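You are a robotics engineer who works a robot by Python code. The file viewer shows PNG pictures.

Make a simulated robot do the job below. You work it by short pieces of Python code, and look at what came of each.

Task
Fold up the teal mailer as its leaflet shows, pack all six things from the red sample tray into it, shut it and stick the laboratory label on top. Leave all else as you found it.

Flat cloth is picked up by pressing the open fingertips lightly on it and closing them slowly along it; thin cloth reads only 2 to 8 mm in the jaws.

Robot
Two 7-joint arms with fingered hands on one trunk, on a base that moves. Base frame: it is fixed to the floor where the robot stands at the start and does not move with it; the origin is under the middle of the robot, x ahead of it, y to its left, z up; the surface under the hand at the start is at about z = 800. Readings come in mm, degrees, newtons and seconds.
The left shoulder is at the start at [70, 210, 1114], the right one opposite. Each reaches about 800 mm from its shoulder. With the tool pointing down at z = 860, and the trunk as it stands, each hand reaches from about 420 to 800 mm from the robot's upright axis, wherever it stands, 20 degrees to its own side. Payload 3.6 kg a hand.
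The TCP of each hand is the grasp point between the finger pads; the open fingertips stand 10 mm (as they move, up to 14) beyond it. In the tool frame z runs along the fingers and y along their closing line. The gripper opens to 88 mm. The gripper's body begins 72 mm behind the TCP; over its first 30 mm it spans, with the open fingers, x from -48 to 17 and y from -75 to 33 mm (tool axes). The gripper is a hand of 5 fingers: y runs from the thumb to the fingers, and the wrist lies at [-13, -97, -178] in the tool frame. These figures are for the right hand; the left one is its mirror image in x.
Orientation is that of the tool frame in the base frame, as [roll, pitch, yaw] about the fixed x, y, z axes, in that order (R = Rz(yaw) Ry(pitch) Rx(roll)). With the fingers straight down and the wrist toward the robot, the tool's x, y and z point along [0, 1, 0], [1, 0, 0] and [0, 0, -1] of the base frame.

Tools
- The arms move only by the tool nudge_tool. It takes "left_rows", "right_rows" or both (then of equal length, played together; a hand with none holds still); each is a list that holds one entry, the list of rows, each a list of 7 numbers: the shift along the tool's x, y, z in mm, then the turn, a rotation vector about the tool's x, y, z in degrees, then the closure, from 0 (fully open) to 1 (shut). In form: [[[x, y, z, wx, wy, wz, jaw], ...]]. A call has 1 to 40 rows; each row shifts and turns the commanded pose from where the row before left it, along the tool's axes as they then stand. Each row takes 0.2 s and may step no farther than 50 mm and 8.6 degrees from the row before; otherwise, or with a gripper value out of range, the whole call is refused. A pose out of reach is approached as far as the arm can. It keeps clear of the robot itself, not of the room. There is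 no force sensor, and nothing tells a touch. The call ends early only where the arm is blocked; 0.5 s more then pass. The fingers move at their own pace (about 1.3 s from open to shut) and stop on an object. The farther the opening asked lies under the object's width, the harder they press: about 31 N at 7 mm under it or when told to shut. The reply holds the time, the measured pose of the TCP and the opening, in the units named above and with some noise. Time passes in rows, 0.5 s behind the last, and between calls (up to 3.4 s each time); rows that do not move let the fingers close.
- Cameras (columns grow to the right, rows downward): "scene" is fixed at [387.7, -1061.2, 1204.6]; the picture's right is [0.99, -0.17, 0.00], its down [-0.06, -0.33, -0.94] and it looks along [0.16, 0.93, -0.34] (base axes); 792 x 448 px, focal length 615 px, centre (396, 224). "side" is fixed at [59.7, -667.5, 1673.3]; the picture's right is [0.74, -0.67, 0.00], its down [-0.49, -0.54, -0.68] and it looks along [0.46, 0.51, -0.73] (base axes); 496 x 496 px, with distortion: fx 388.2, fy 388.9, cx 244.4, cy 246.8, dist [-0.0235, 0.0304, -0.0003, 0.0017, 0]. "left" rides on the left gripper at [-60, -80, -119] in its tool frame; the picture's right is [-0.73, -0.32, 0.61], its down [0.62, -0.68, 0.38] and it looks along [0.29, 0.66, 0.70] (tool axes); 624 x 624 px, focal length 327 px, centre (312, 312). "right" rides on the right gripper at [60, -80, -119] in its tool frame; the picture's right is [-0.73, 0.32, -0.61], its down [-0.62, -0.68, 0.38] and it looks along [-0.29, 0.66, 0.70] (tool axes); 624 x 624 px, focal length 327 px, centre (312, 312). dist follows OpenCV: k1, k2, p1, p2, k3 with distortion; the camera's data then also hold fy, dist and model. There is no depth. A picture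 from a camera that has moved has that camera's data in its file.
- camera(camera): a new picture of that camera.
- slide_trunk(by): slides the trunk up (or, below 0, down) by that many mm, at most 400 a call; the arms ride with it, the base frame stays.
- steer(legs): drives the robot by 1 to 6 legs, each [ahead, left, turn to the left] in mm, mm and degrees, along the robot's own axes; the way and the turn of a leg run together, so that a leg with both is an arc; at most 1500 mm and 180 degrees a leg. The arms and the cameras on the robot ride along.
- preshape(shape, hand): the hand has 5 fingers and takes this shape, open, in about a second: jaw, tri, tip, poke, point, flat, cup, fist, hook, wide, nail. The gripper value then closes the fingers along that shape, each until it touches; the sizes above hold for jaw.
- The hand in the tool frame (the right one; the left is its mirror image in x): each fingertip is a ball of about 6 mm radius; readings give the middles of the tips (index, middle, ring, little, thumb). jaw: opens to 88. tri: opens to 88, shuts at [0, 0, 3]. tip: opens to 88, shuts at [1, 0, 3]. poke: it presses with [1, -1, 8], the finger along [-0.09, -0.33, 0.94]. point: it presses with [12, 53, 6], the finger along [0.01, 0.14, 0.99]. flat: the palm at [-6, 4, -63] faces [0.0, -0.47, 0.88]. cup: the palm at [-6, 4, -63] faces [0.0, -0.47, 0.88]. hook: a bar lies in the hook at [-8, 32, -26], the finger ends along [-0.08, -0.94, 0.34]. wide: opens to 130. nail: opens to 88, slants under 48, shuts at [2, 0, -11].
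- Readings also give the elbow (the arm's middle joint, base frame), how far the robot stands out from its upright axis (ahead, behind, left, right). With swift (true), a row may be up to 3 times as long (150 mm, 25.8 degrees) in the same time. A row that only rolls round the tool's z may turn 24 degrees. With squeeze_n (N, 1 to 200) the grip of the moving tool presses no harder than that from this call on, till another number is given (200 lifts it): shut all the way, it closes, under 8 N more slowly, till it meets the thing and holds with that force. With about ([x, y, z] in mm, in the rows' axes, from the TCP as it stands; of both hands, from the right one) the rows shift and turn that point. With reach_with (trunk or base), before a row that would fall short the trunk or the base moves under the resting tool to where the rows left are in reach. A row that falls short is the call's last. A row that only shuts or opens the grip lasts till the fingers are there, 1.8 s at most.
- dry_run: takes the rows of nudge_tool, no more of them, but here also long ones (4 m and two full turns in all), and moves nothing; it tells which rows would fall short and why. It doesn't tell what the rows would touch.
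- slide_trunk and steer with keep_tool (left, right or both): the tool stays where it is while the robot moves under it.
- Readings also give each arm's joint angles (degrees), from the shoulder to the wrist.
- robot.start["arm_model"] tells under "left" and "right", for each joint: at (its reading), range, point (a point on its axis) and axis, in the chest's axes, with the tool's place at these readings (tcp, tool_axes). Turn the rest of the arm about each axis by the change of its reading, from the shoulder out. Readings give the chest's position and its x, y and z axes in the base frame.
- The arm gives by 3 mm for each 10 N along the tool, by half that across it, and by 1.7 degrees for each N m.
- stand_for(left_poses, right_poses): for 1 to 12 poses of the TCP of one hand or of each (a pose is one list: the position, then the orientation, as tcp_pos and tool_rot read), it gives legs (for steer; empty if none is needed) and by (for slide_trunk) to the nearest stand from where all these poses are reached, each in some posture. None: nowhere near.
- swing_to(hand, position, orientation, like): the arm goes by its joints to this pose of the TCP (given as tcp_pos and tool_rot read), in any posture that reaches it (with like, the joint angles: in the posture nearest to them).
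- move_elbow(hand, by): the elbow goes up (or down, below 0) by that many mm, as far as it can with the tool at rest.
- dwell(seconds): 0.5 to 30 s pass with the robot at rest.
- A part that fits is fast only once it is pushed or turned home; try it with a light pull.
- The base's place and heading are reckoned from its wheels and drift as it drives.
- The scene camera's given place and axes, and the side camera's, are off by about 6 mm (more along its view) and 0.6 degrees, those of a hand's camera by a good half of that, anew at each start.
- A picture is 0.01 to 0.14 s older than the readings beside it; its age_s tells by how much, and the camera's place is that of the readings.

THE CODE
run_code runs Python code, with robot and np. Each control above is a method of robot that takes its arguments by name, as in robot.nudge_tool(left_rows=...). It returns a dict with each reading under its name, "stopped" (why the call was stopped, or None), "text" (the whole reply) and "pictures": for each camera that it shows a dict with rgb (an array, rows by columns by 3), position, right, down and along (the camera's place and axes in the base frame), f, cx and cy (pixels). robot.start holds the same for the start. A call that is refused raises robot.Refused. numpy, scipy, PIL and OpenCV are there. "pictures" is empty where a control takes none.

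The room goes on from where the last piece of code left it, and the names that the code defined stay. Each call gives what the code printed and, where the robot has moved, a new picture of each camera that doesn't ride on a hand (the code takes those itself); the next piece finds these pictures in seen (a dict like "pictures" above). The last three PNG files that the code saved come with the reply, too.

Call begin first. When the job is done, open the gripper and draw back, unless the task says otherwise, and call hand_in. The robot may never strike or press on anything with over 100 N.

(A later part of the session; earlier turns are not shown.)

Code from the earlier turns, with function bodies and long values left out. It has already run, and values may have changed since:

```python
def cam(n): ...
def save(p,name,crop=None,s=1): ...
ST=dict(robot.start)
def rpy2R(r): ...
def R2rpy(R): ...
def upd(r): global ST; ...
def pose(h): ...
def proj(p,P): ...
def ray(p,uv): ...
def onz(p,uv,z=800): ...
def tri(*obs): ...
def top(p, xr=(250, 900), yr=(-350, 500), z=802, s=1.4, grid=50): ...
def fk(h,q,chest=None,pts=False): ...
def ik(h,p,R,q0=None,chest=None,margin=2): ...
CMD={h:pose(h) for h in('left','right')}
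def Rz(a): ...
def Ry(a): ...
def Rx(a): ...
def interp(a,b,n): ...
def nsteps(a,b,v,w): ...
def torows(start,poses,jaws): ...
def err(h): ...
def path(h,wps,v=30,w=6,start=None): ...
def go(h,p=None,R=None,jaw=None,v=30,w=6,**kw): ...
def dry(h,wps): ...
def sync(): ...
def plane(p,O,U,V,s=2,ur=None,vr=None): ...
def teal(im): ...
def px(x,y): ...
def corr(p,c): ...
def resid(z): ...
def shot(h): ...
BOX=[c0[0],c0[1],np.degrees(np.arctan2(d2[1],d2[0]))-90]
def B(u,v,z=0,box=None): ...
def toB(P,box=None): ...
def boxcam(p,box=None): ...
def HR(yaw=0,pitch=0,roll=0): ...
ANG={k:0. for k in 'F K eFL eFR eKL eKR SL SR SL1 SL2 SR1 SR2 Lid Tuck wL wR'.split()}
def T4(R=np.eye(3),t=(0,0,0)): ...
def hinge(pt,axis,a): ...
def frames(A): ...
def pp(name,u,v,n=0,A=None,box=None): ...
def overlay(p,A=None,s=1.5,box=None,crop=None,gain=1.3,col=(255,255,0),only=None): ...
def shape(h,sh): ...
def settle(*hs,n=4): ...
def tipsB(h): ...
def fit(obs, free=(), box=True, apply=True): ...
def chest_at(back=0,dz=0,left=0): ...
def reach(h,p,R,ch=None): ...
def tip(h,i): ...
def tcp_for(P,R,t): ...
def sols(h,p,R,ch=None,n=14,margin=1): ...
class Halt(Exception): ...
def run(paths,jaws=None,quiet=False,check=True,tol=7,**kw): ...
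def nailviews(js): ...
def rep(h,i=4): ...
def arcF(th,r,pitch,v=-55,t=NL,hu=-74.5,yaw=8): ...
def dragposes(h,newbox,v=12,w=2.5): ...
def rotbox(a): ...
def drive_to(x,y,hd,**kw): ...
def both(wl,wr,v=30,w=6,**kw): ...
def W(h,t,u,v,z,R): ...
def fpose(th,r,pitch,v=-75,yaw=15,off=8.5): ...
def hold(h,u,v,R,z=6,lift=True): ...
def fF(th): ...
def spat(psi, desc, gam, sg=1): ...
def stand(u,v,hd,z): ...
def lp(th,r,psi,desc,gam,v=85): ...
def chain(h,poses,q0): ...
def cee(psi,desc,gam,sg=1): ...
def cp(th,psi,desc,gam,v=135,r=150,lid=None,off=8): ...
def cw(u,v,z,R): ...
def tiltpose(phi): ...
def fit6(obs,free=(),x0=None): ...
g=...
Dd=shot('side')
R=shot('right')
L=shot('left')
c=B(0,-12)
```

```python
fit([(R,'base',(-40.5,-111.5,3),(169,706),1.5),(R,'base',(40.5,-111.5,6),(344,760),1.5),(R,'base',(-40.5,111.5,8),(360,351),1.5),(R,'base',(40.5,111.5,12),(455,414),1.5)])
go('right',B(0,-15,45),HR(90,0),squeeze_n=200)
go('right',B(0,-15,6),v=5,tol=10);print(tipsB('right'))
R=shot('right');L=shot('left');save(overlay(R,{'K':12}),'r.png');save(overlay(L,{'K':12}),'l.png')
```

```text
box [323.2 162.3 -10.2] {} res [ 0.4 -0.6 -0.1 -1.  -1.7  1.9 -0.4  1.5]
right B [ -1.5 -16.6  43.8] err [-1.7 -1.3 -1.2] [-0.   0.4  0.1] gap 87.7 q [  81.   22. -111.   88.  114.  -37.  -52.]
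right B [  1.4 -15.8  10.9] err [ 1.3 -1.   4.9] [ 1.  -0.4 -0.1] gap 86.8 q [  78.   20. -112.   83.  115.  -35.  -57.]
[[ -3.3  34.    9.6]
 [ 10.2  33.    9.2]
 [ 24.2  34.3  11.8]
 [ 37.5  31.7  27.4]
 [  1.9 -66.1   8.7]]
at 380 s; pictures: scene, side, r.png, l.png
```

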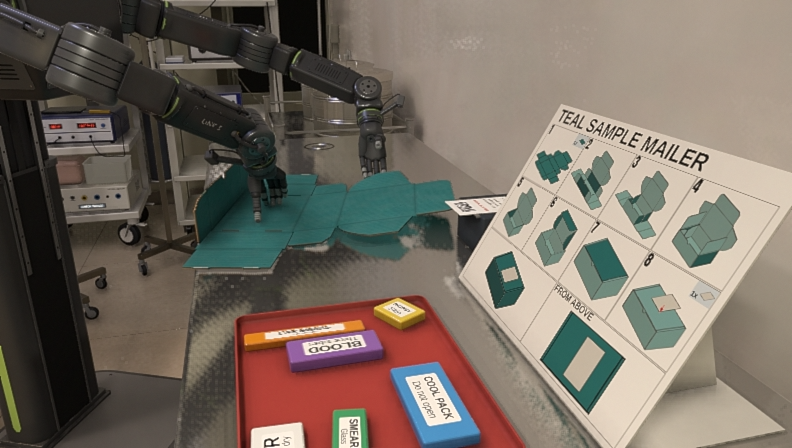

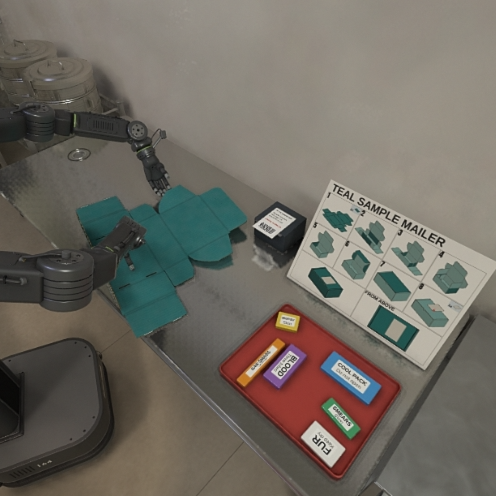

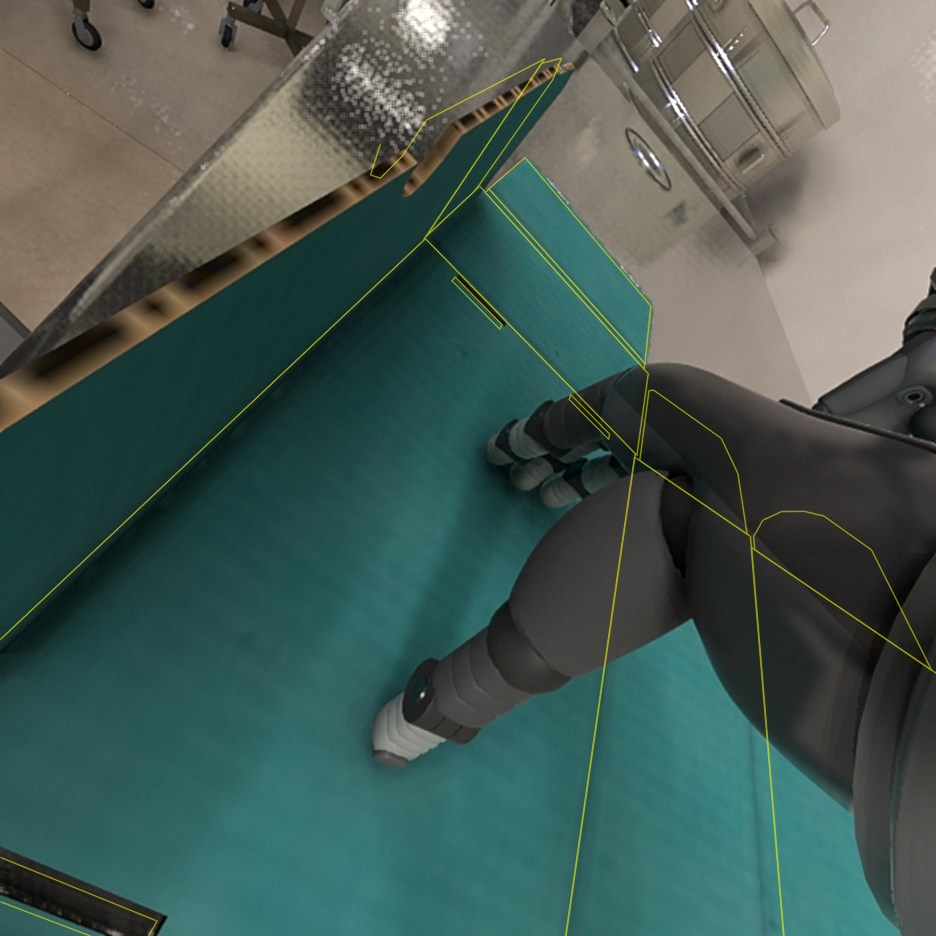

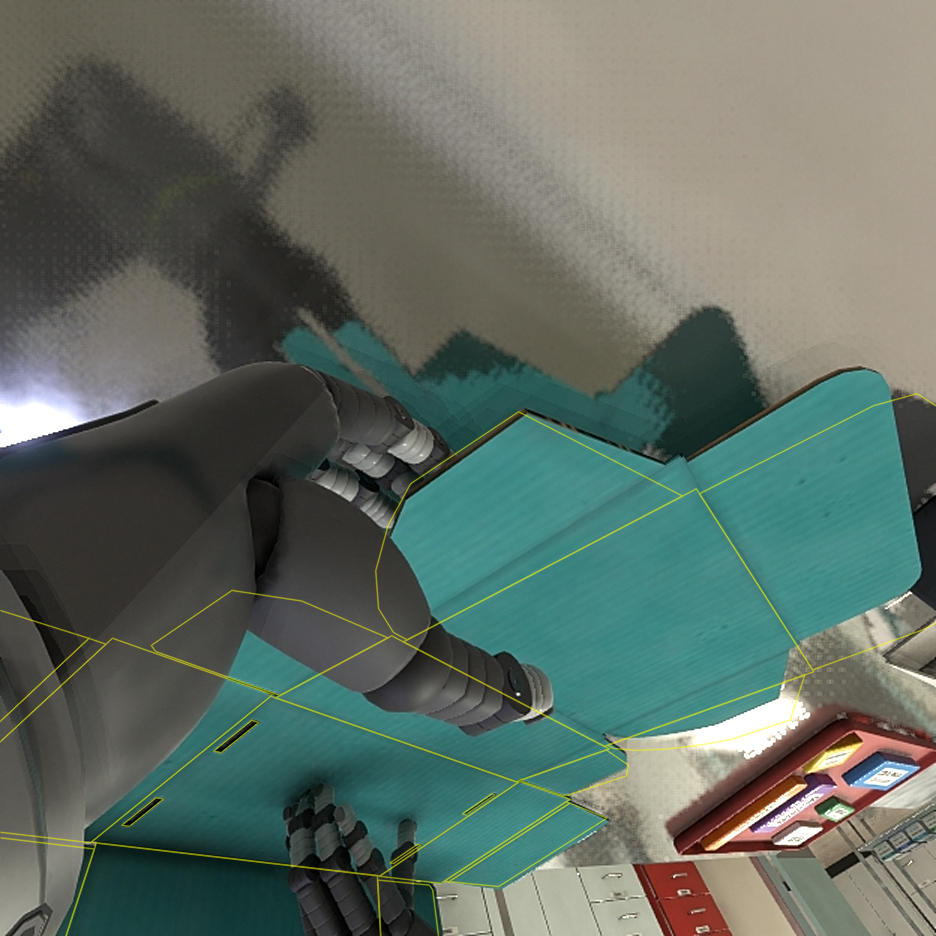

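```python
print(tipsB('left'));FJ=tip('left',1)
go('left',*cw(218,128,28,cee(8,12,0)),v=5);print(tipsB('left'))
def cp(th,v=128,r=143,off=8):
    lid=min(th,41)*.4;psi=np.interp(th,[10,60,90,135],[10,65,88,100]);desc=np.interp(th,[10,90,135],[12,8,18])
    P=pp('Lid',77+r,v,-off,A={'K':th,'Lid':lid});R=cee(psi,desc,0);return tcp_for(P,R,FJ),R
run({'left':path('left',[cp(t) for t in np.arange(12,46,3.)],v=12)});print(tipsB('left'))
L=shot('left');save(overlay(L,{'K':45,'Lid':16}),'l.png');save(shot('scene'),'a.png',(170,20,480,290),3)
```

```text
[[238.7 170.5  28.5]
 [223.7 170.9  26.1]
 [209.6 172.   25.8]
 [197.  184.1  25.8]
 [228.7 154.6 104.4]]
left B [220.6 123.7  68.2] err [-1.4  1.9 -0. ] [-0.1 -0.1 -0.2] gap 66.9 q [ 68.  36. -88.  45. 130. -57.  84.]
[[231.2 127.6  31.1]
 [216.5 129.5  27.9]
 [203.  131.8  27.6]
 [191.2 145.4  26.3]
 [215.4 112.6 106.2]]
left B [147.6 123.8 142.5] err [-1.  -0.6 -0. ] [-0.4  0.1  0.3] gap 66.0 q [ 65.  63. -88.  95. 117. -18.  73.]
[[179.9 124.7 120.2]
 [170.7 127.2 108.9]
 [160.9 130.8 100.1]
 [154.4 145.4  91.7]
 [118.2 116.  168.3]]
at 386 s; pictures: scene, side, l.png, a.png
```

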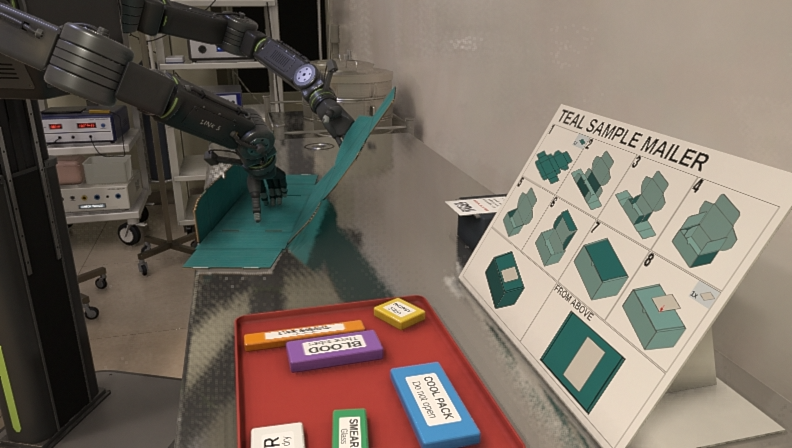

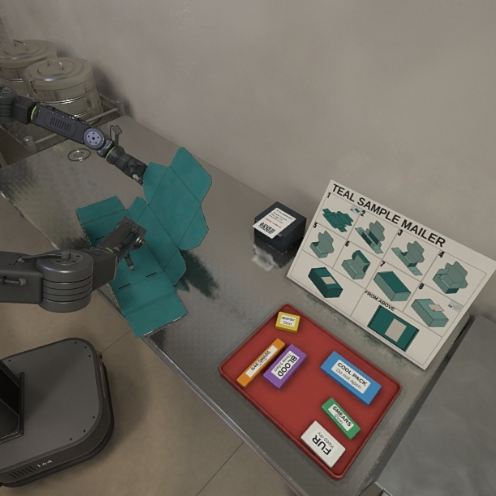

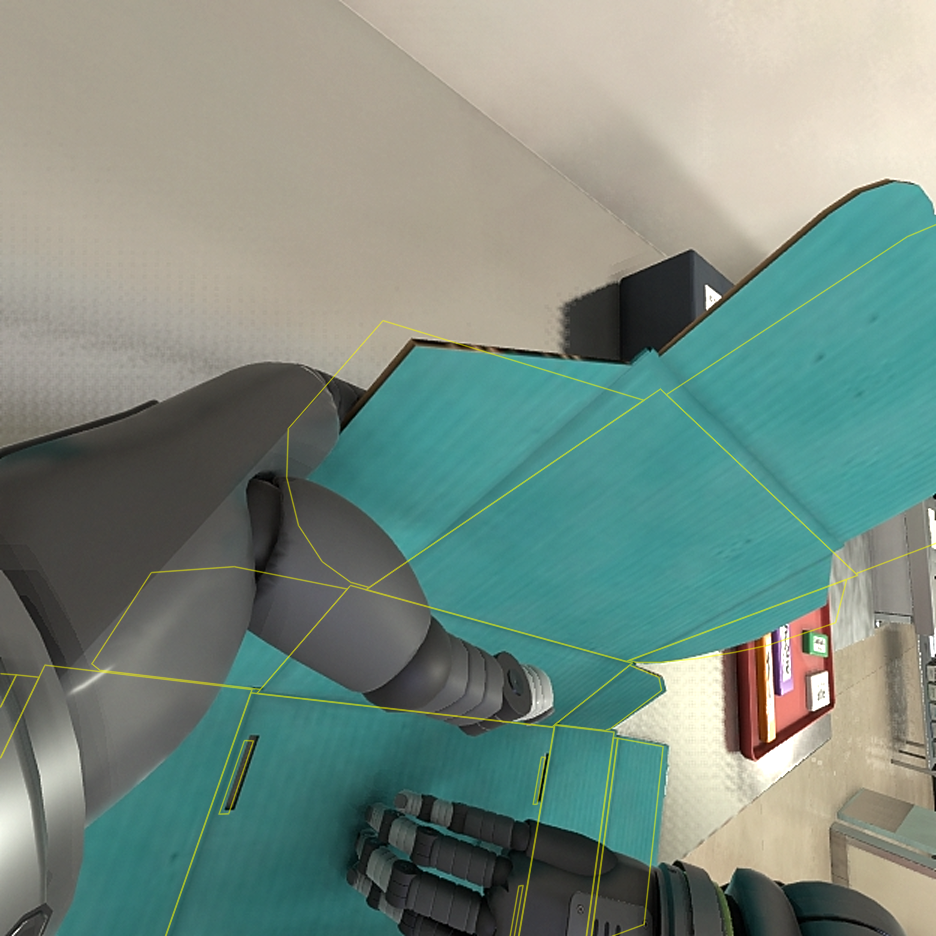

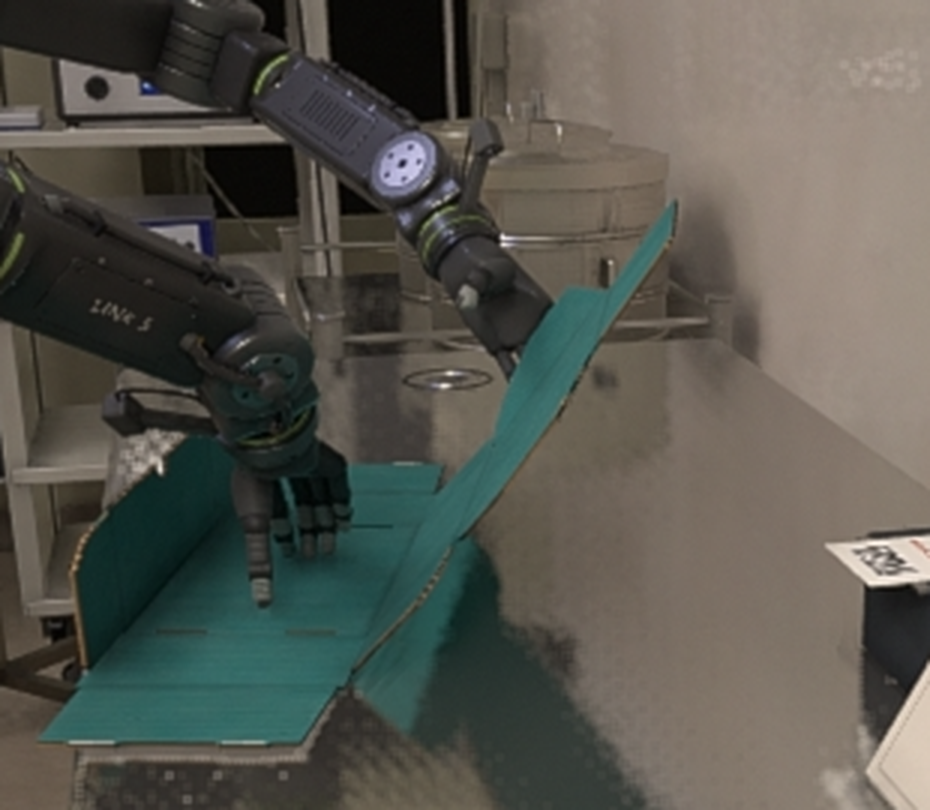

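```python
run({'left':path('left',[cp(t) for t in np.arange(48,82,3.)],v=12)})
S1=shot('scene')
run({'left':path('left',[cp(t) for t in np.arange(78,28,-4.)],v=14)})
L=shot('left');S2=shot('scene')
go('right',B(0,-15,110),v=15,quiet=True);go('right',B(0,-240,110),HR(45,0),jaw=.3)
R=shot('right')
save(np.hstack([S1['rgb'][0:290,170:480],S2['rgb'][0:290,170:480]]),'a.png',s=2);save(overlay(R,{'K':40}),'r.png')
```

```text
left B [ 52.2 126.4 159.4] err [-0.8 -1.7 -0.7] [-0.2 -0.2  0.2] gap 65.9 q [  2.  64. -28. 115. 125.  -7.  21.]
left B [186.3 123.9 114.8] err [ 0.2  0.8 -0.9] [-0.2  0.1  0.3] gap 66.0 q [ 69.  54. -90.  78. 124. -33.  79.]
right B [   1.3 -240.6  108.2] err [ 1.2 -0.8 -1.8] [-0.1  0.  -0.1] gap 59.8 q [  98.   58. -122.  108.   94.  -28.  -11.]
at 399 s; pictures: scene, side, a.png, r.png
```

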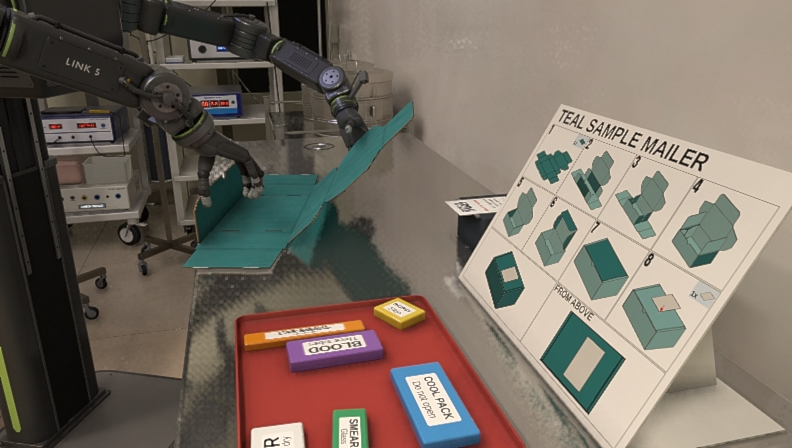

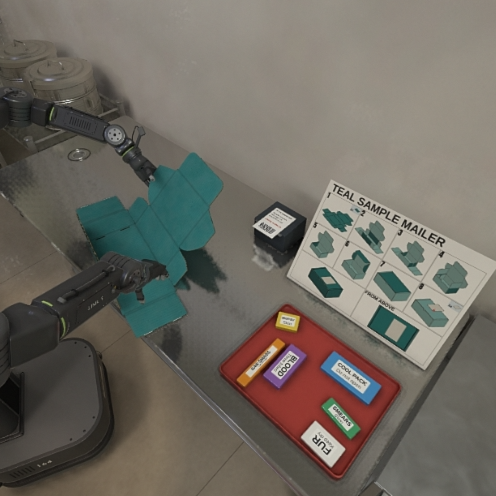

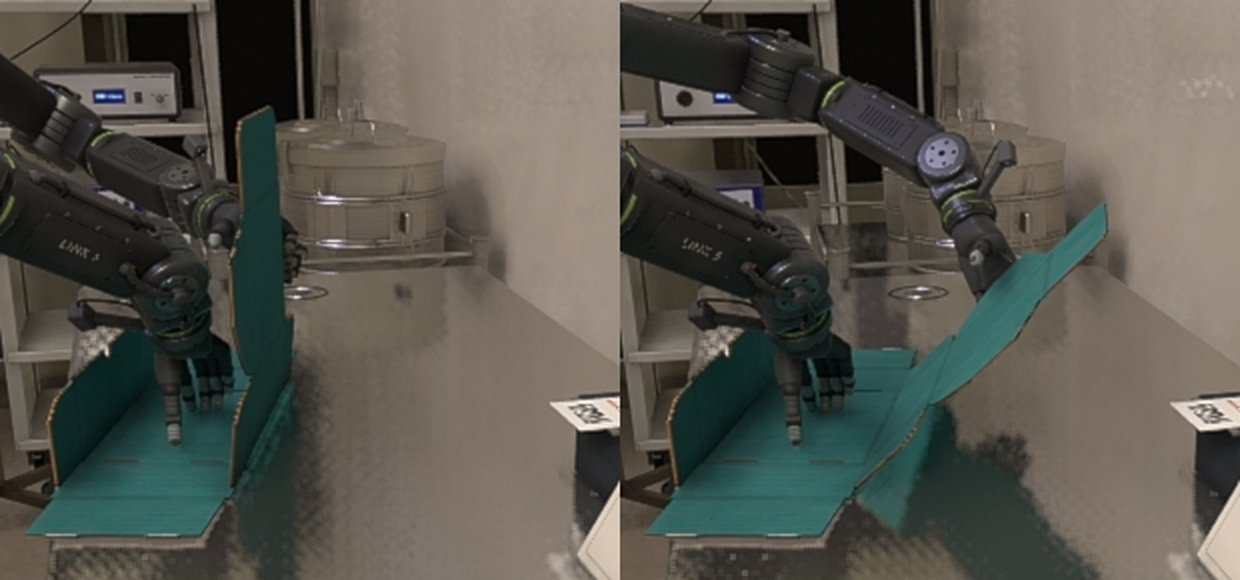

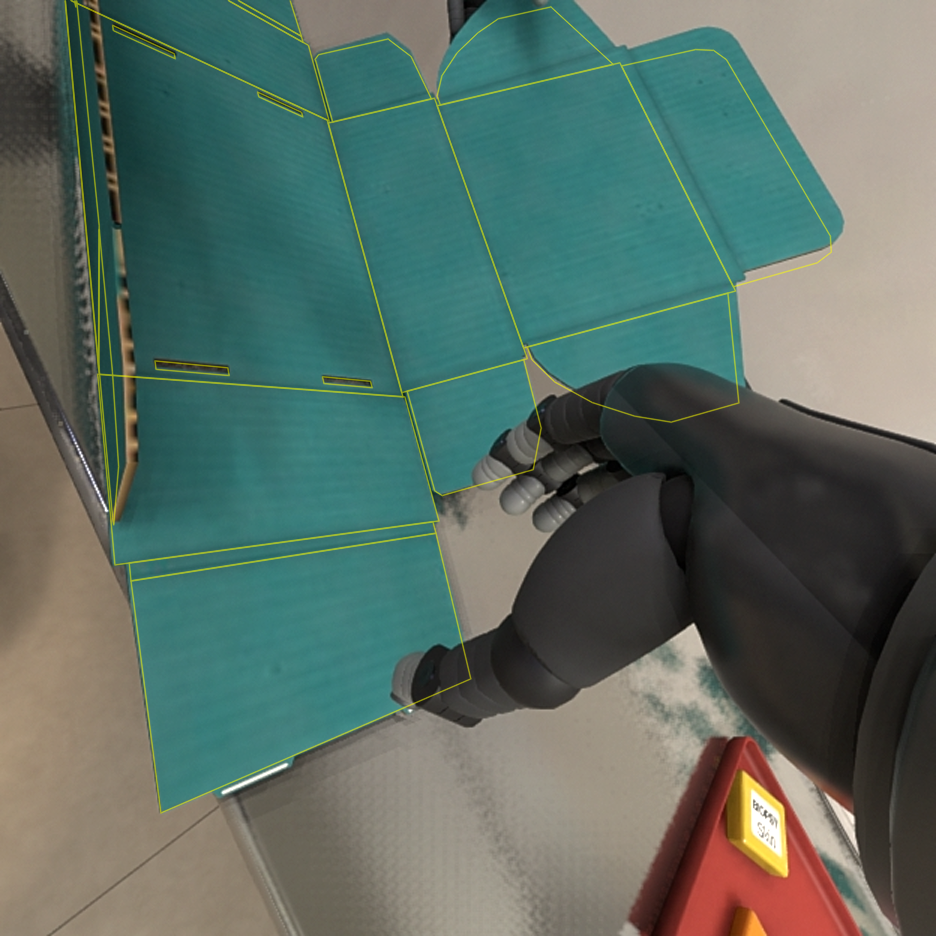

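```python
ANG['K']=40;ANG['Lid']=6;ANG['F']=90
go('right',B(8,-250,25),quiet=True);go('right',B(8,-250,6),v=5,tol=10);print(tipsB('right'))
def cp(th,v=114,r=125,off=8):
    lid=11;psi=np.interp(th,[10,60,90,135],[10,65,88,103]);desc=np.interp(th,[10,90,135],[12,8,18])
    P=pp('Lid',77+r,v,-off,A={'K':th,'Lid':lid});R=cee(psi,desc,0);return tcp_for(P,R,FJ),R
run({'left':path('left',[cp(t) for t in np.r_[30,np.arange(36,116,4.)]],v=14)})
L=shot('left');R=shot('right');save(overlay(L,{'K':112,'Lid':11}),'l.png');save(overlay(R,{'K':112,'Lid':11}),'r.png')
```

```text
right B [   9.  -249.1   11.3] err [1.2 0.7 5.3] [ 0.  -0.4 -0.1] gap 58.9 q [  84.   52. -122.   95.   98.  -18.  -22.]
[[  31.3 -219.5    9. ]
 [  42.3 -230.6    8.1]
 [  51.1 -239.3   11.1]
 [  60.4 -247.    22.1]
 [ -18.1 -274.8    8.6]]
left B [ -9.4 116.7 125.1] err [1.4 1.3 0.4] [-0.3  0.1  0.1] gap 65.9 q [-19.  46.  -9. 118. 118. -16.  -3.]
at 406 s; pictures: scene, side, l.png, r.png
```

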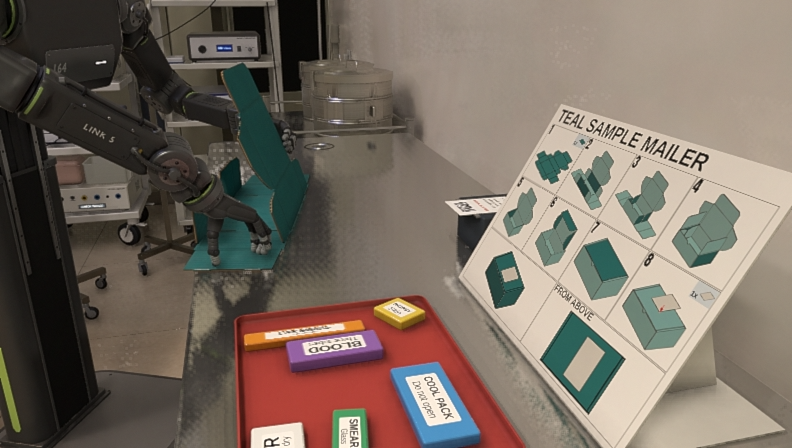

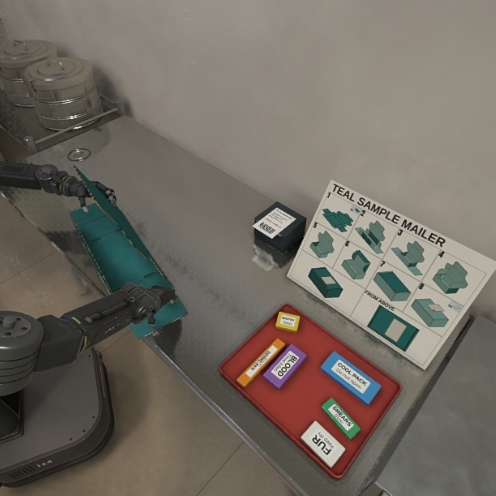

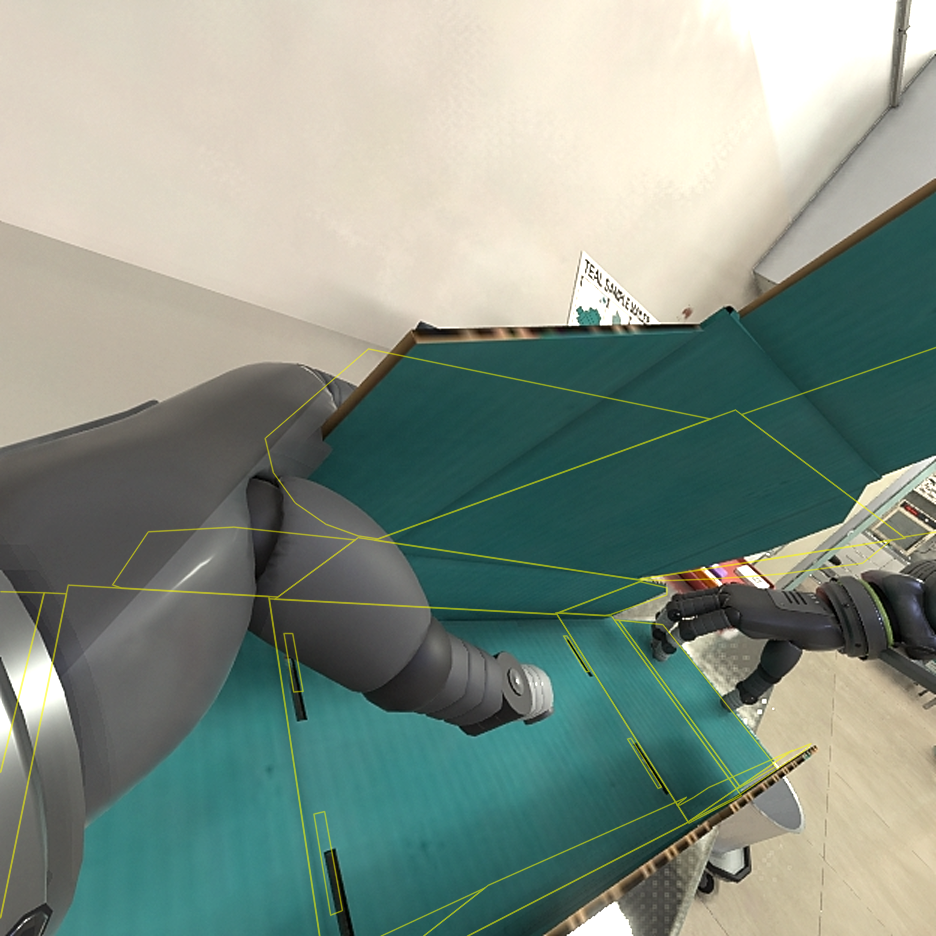

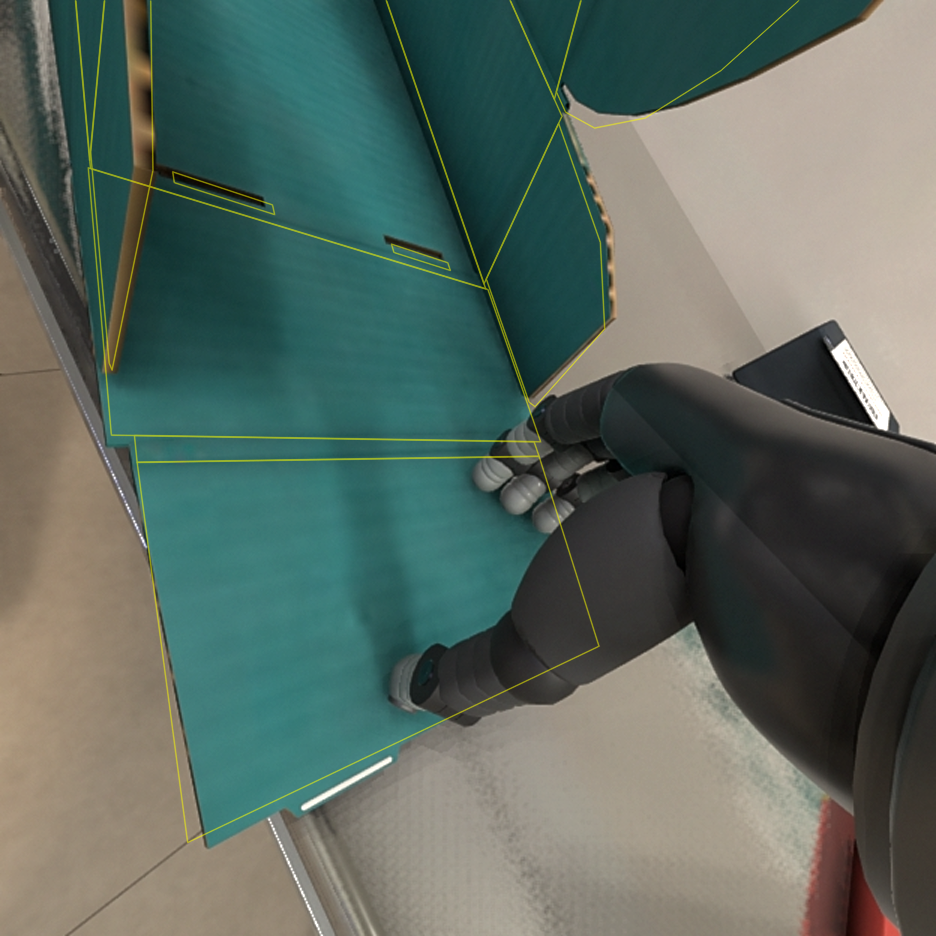

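```python
ANG['K']=106
fit([(L,'base',(25,111.5,1),(303,720),1.5),(L,'base',(-25,111.5,1),(331,850),1.5),(R,'base',(-40.5,-111.5,1),(210,185),1.5),(R,'base',(40.5,-111.5,1),(414,247),1.5),(R,'SR2',(-71,-288.5,1),(207,847),1.5),
(L,'Lid',(308.5,106,1),(730,311),1.5),(L,'Lid',(308.5,-106,1),(880,475),1.5),(R,'eKR',(141,-187,0),(615,319),1.5),(R,'Lid',(161.5,-108,0),(564,90),1.5)],free=['K','Lid'])
print(tipsB('left'),toB(ST['left_elbow']),err('right'))
```

```text
box [314.  164.6  -7.8] {'K': np.float64(106.4), 'Lid': np.float64(5.0)} res [-1.2  0.9 -1.1  2.7  1.6  3.  -0.5  1.4 -0.6  0.7 -3.4  2.  -2.1  1.6 -1.2  0.2  0.1 -1.4]
[[ 43.  109.6 132.7]
 [ 44.6 112.7 118.6]
 [ 47.  119.  106.7]
 [ 49.6 133.3  96.9]
 [-34.7 115.2 121.4]] [-319.9  463.7  187.2] (array([0.4, 1.8, 6.9]), array([-0.1, -0.4,  0.2]))
at 406 s; pictures: none, as the robot has not moved
```

```python
FR=tip('left',2)
def cp2(th,v=116,r=112,off=8,psi=88,desc=14):
    P=pp('Lid',77+r,v,-off,A={'K':th,'Lid':6});R=cee(psi,desc,0);return tcp_for(P,R,FR),R
run({'left':path('left',[cp2(t) for t in np.arange(108,127,3.)],v=6,w=3)});print(tipsB('left'))
L=shot('left');R=shot('right');save(overlay(L,{'K':126,'Lid':6}),'l.png');save(overlay(R,{'K':126,'Lid':6}),'r.png')
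```

```text
left B [-23.9 109.5 117.6] err [ 0.4 -0.2 -1.2] [-0.3 -0.5  0.1] gap 66.1 q [-19.  60. -23. 126. 112.   4.  12.]
[[ 15.1 105.7 120.7]
 [ 14.8 108.8 107.5]
 [ 15.4 115.9  94.7]
 [ 16.6 129.5  86. ]
 [-63.6 106.  118.3]]
at 409 s; pictures: scene, side, l.png, r.png
```

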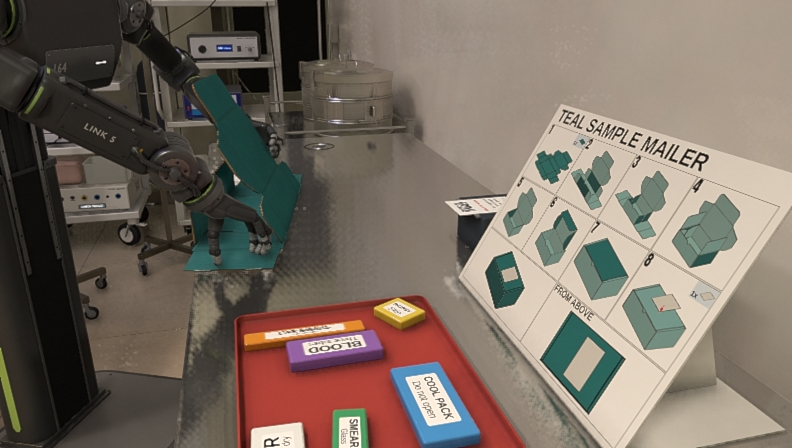

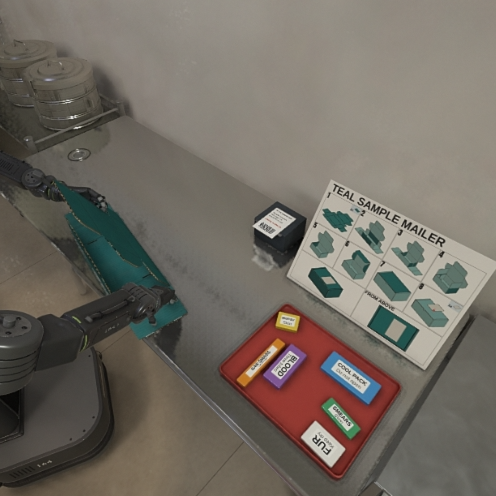

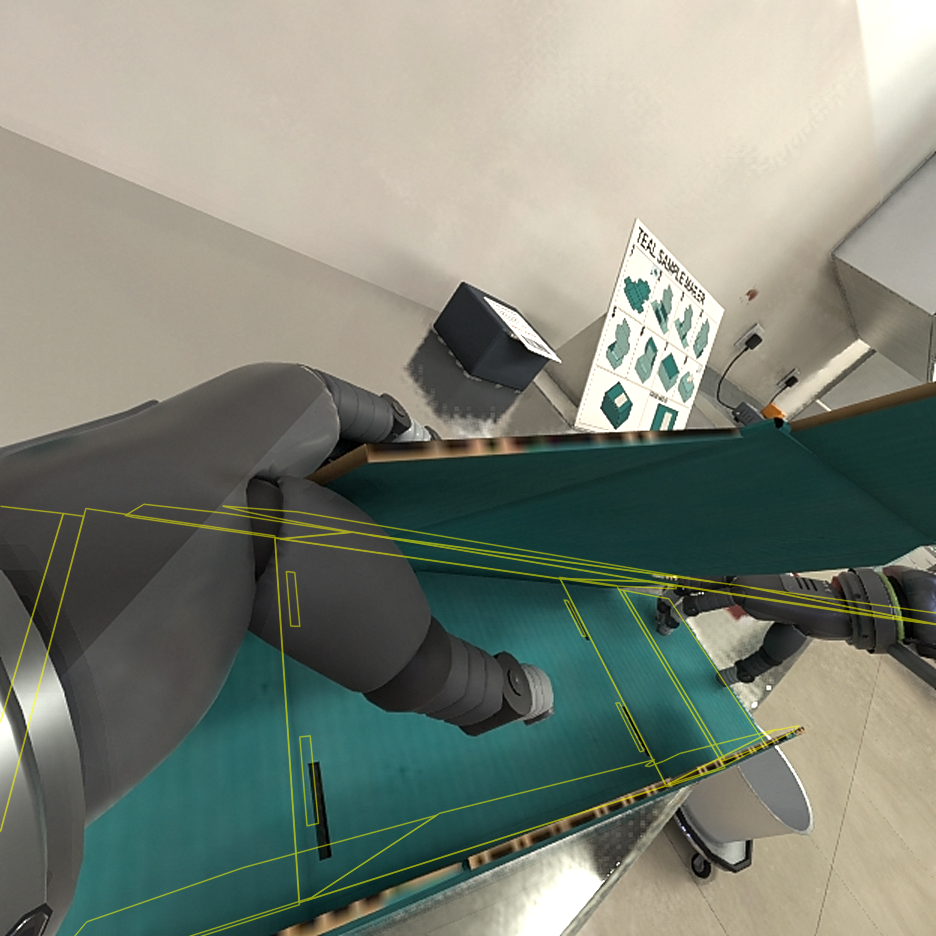

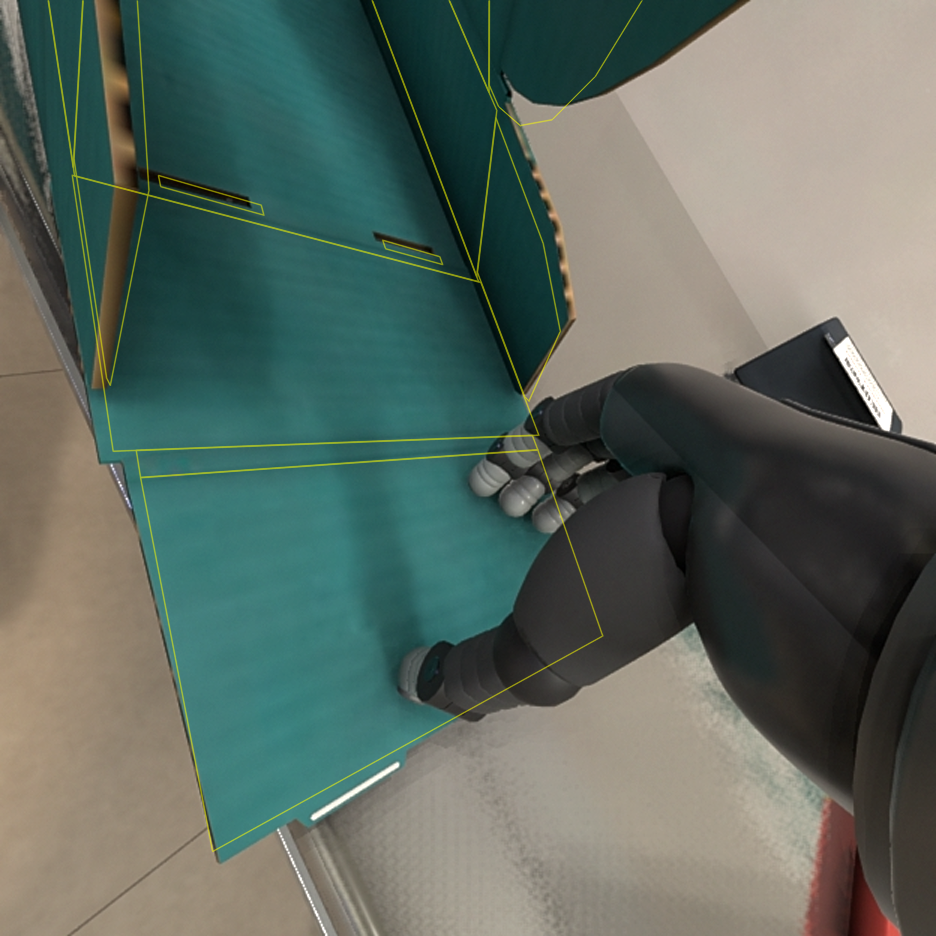

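```python
ANG['K']=118
fit([(L,'base',(-56,111.5,1),(325,857),1.5),(L,'base',(-25,111.5,1),(313,763),1.5),(R,'base',(-25,-111.5,1),(250,202),1.5),(R,'base',(40.5,-111.5,1),(403,243),1.5),(R,'SR2',(-71,-288.5,1),(219,861),1.5),
(L,'Lid',(308.5,106,1),(779,424),1.5),(R,'eKR',(141,-187,0),(573,320),1.5),(R,'Lid',(161.5,-108,0),(506,76),1.5)],free=['K','Lid'])
t=tipsB('left')[2];print(t,np.hypot(t[0]-77,t[2]),np.degrees(np.arctan2(t[2],t[0]-77)))
```

```text
box [305.6 165.8  -6. ] {'K': np.float64(119.5), 'Lid': np.float64(-0.1)} res [-1.9  3.  -1.5  2.5 -0.5  2.3  1.5  2.1  0.1  0.6 -4.   0.9  0.7  1.  -0.3  0.7]
[ 27.4 115.   94.7] 106.92353605746477 117.64245603391564
at 409 s; pictures: none, as the robot has not moved
```

```python
def pol(a,r,psi,v=115,desc=14):
    R=cee(psi,desc,0);a=np.radians(a);return tcp_for(B(77+r*np.cos(a),v,r*np.sin(a)),R,FR),R
run({'left':path('left',[pol(123,104,85),pol(129,100,82)],v=5,w=3)})
L=shot('left');R=shot('right');save(overlay(R,{'K':131,'Lid':0}),'a.png',crop=(0,0,936,600))
run({'left':path('left',[pol(a,105,84) for a in np.arange(124,73,-5.)],v=12)})
L=shot('left');R=shot('right');save(overlay(L,{'K':90,'Lid':0}),'l.png');save(overlay(R,{'K':90,'Lid':0}),'r.png')
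```

```text
left B [-22.5 108.5 105.7] err [-0.1  0.9  0.9] [-0.4 -0.8  0.3] gap 66.1 q [-13.  66. -35. 128. 122.  14.   9.]
left B [ 68.3 109.6 125.8] err [-0.2  1.7 -0.9] [-0.6  0.1  0.1] gap 66.1 q [ 10.  66. -44. 116. 135.   6.   6.]
at 413 s; pictures: scene, side, a.png, l.png, r.png
```

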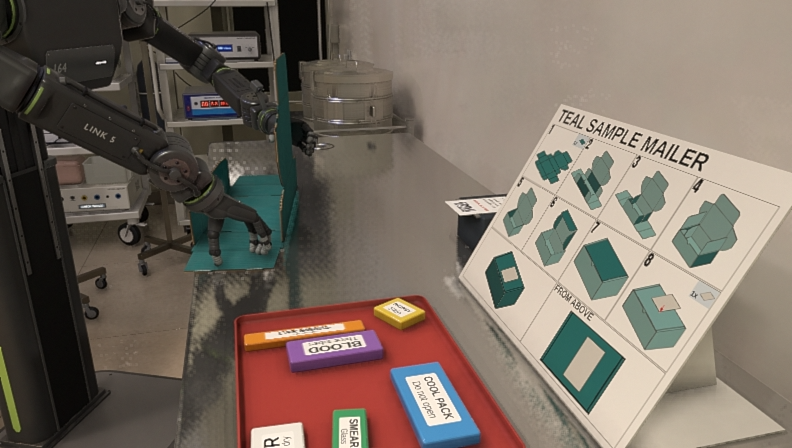

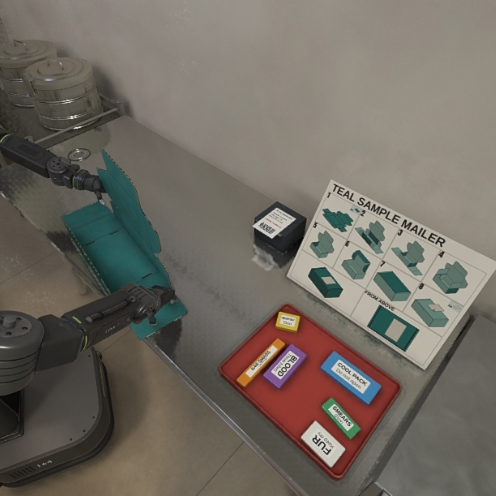

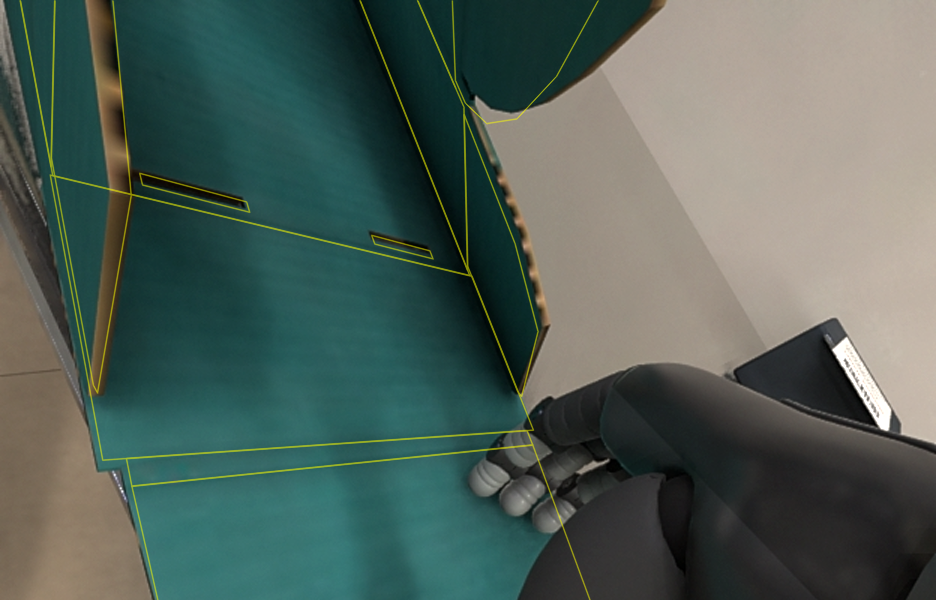

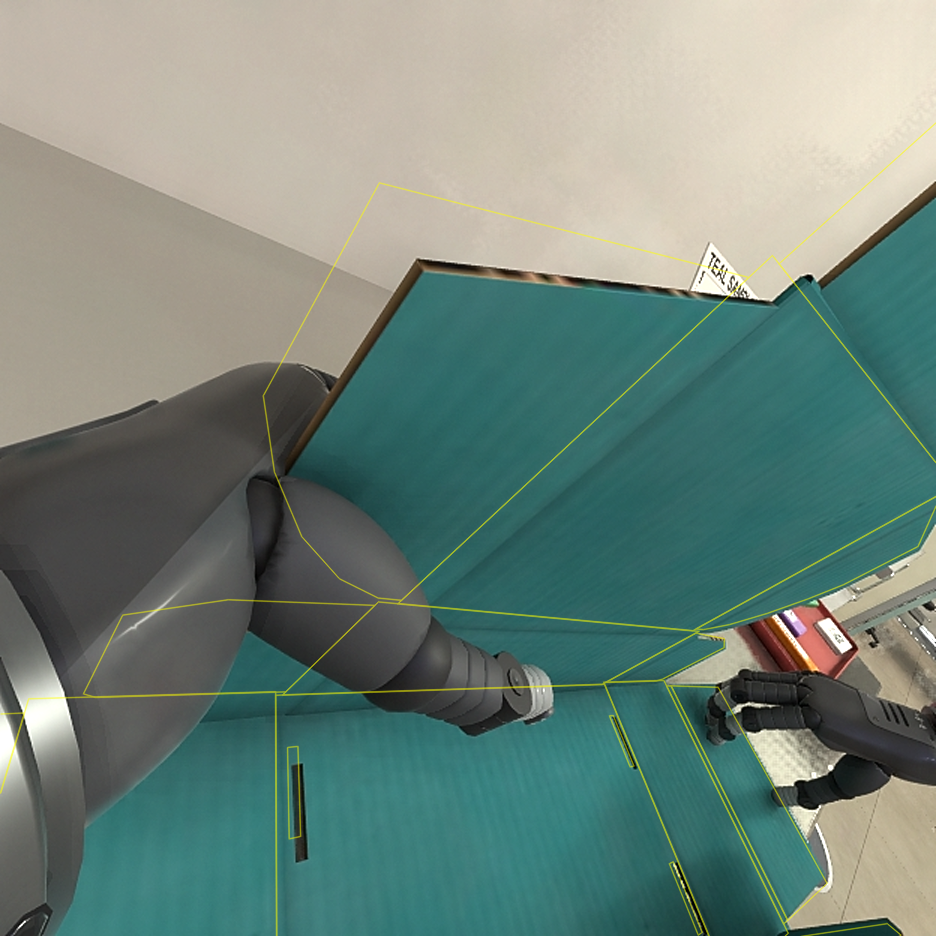

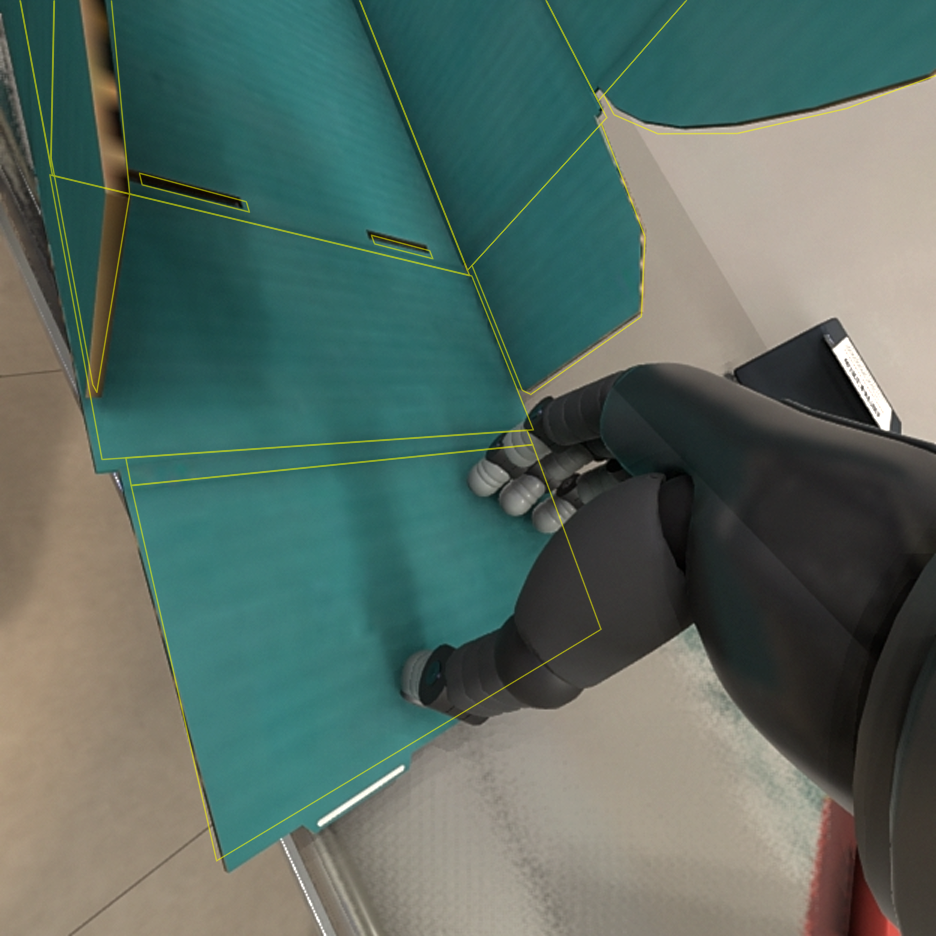

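```python
ANG.update(K=90,Lid=1,wL=8)
go('left',CMD['left'][0]+B(0,130,20)-B(0,0,0),v=15,quiet=True)
go('right',B(0,-250,130),v=20,quiet=True)
run({'left':path('left',[(B(-20,280,170),HR(-30,0))])})
go('right',B(-70,-250,170),HR(30,0),quiet=True)
t=B(-480,0);drive_to(t[0],t[1],BOX[2])
r=upd(robot.slide_trunk(by=float(1250-ST['chest position'][2])));settle('left','right',n=1)
print(toB(pose('left')[0]),toB(pose('right')[0]))
shape('left','point')
both([(B(-50,200,140),HR(-60,5))],[(B(-50,-150,140),HR(60,5))])
L=shot('left');R=shot('right');save(overlay(L),'l.png');save(overlay(R),'r.png');print(ST['left_fingertips'])
```

```text
Traceback (most recent call last):
  File "code68", line 5, in <module>
    run({'left':path('left',[(B(-20,280,170),HR(-30,0))])})
    ~~~^^^^^^^^^^^^^^^^^^^^^^^^^^^^^^^^^^^^^^^^^^^^^^^^^^^^
  File "code20", line 13, in run
    if 'fall short' in t: raise Halt('DRY '+t[:420])
                          ^^^^^^^^^^^^^^^^^^^^^^^^^^
Halt: DRY left hand would fall short: row 14 (row 14: joint 4 at its end (1 is at the shoulder); short by 3.0 mm and 2.0 degrees; the last pose is in reach with the trunk moved by 50.0 mm; with reach_with the robot looks for a place from which the rows are in reach)
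left fingertips at the last pose, as now bent (base frame): [[343.0, 420.0, 966.0], [351.0, 431.0, 965.0], [360.0, 443.0, 968.0], [368.0, 453.0, 981.0], [282.0, 47
at 418 s; pictures: scene, side
```

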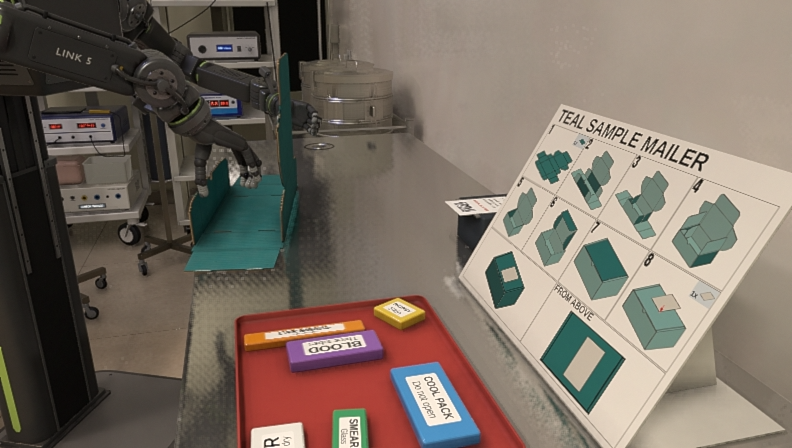

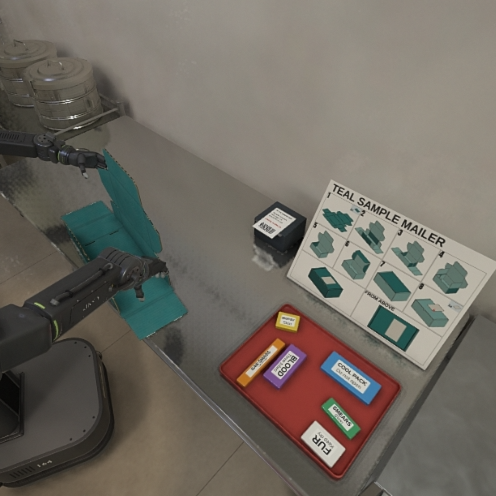

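```python
r=upd(robot.steer(legs=[[-130,0,0]]));r=upd(robot.slide_trunk(by=float(1250-ST['chest position'][2])));settle('left','right',n=1)
print(toB(pose('left')[0]),toB(pose('right')[0]))
go('left',B(-70,300,180),HR(-40,0))
t=B(-490,0);drive_to(t[0],t[1],BOX[2])
print(toB(pose('left')[0]),toB(pose('right')[0]))
shape('left','point')
both([(B(-50,200,140),HR(-60,5))],[(B(-50,-150,140),HR(60,5))])
L=shot('left');R=shot('right');save(overlay(L),'l.png');save(overlay(R),'r.png');print(ST['left_fingertips'])
```

```text
[-57.2 270.6 189.2] [-128.1 -218.6  173.1]
left B [-71.1 301.4 180.8] err [-1.   1.5  0.8] [-0.  -0.1  0.2] gap 66.1 q [-46.  89.  28. 126.  66. -40.  19.]
None  [-181.8, 217.1, -6.3]
[-69.2 316.5 180.8] [   6.4 -200.   173. ]
left B [-50.  200.  138.8] err [ 0.  -0.  -1.2] [ 0.1 -0.2 -0.2] gap 0.0 q [-62. 130.  27. 116.  97. -15. -10.]
right B [ -50.8 -149.6  138.8] err [-0.8  0.5 -1.2] [-0.3 -0.1 -0.1] gap 60.1 q [  96.   55. -121.  118.   75.  -33.    7.]
[[-12.1, 52.6, -0.5], [7.6, -6.3, -48.0], [21.2, -7.7, -52.5], [30.7, -8.2, -56.2], [-14.8, 25.7, -23.4]]
at 432 s; pictures: scene, side, l.png, r.png
```

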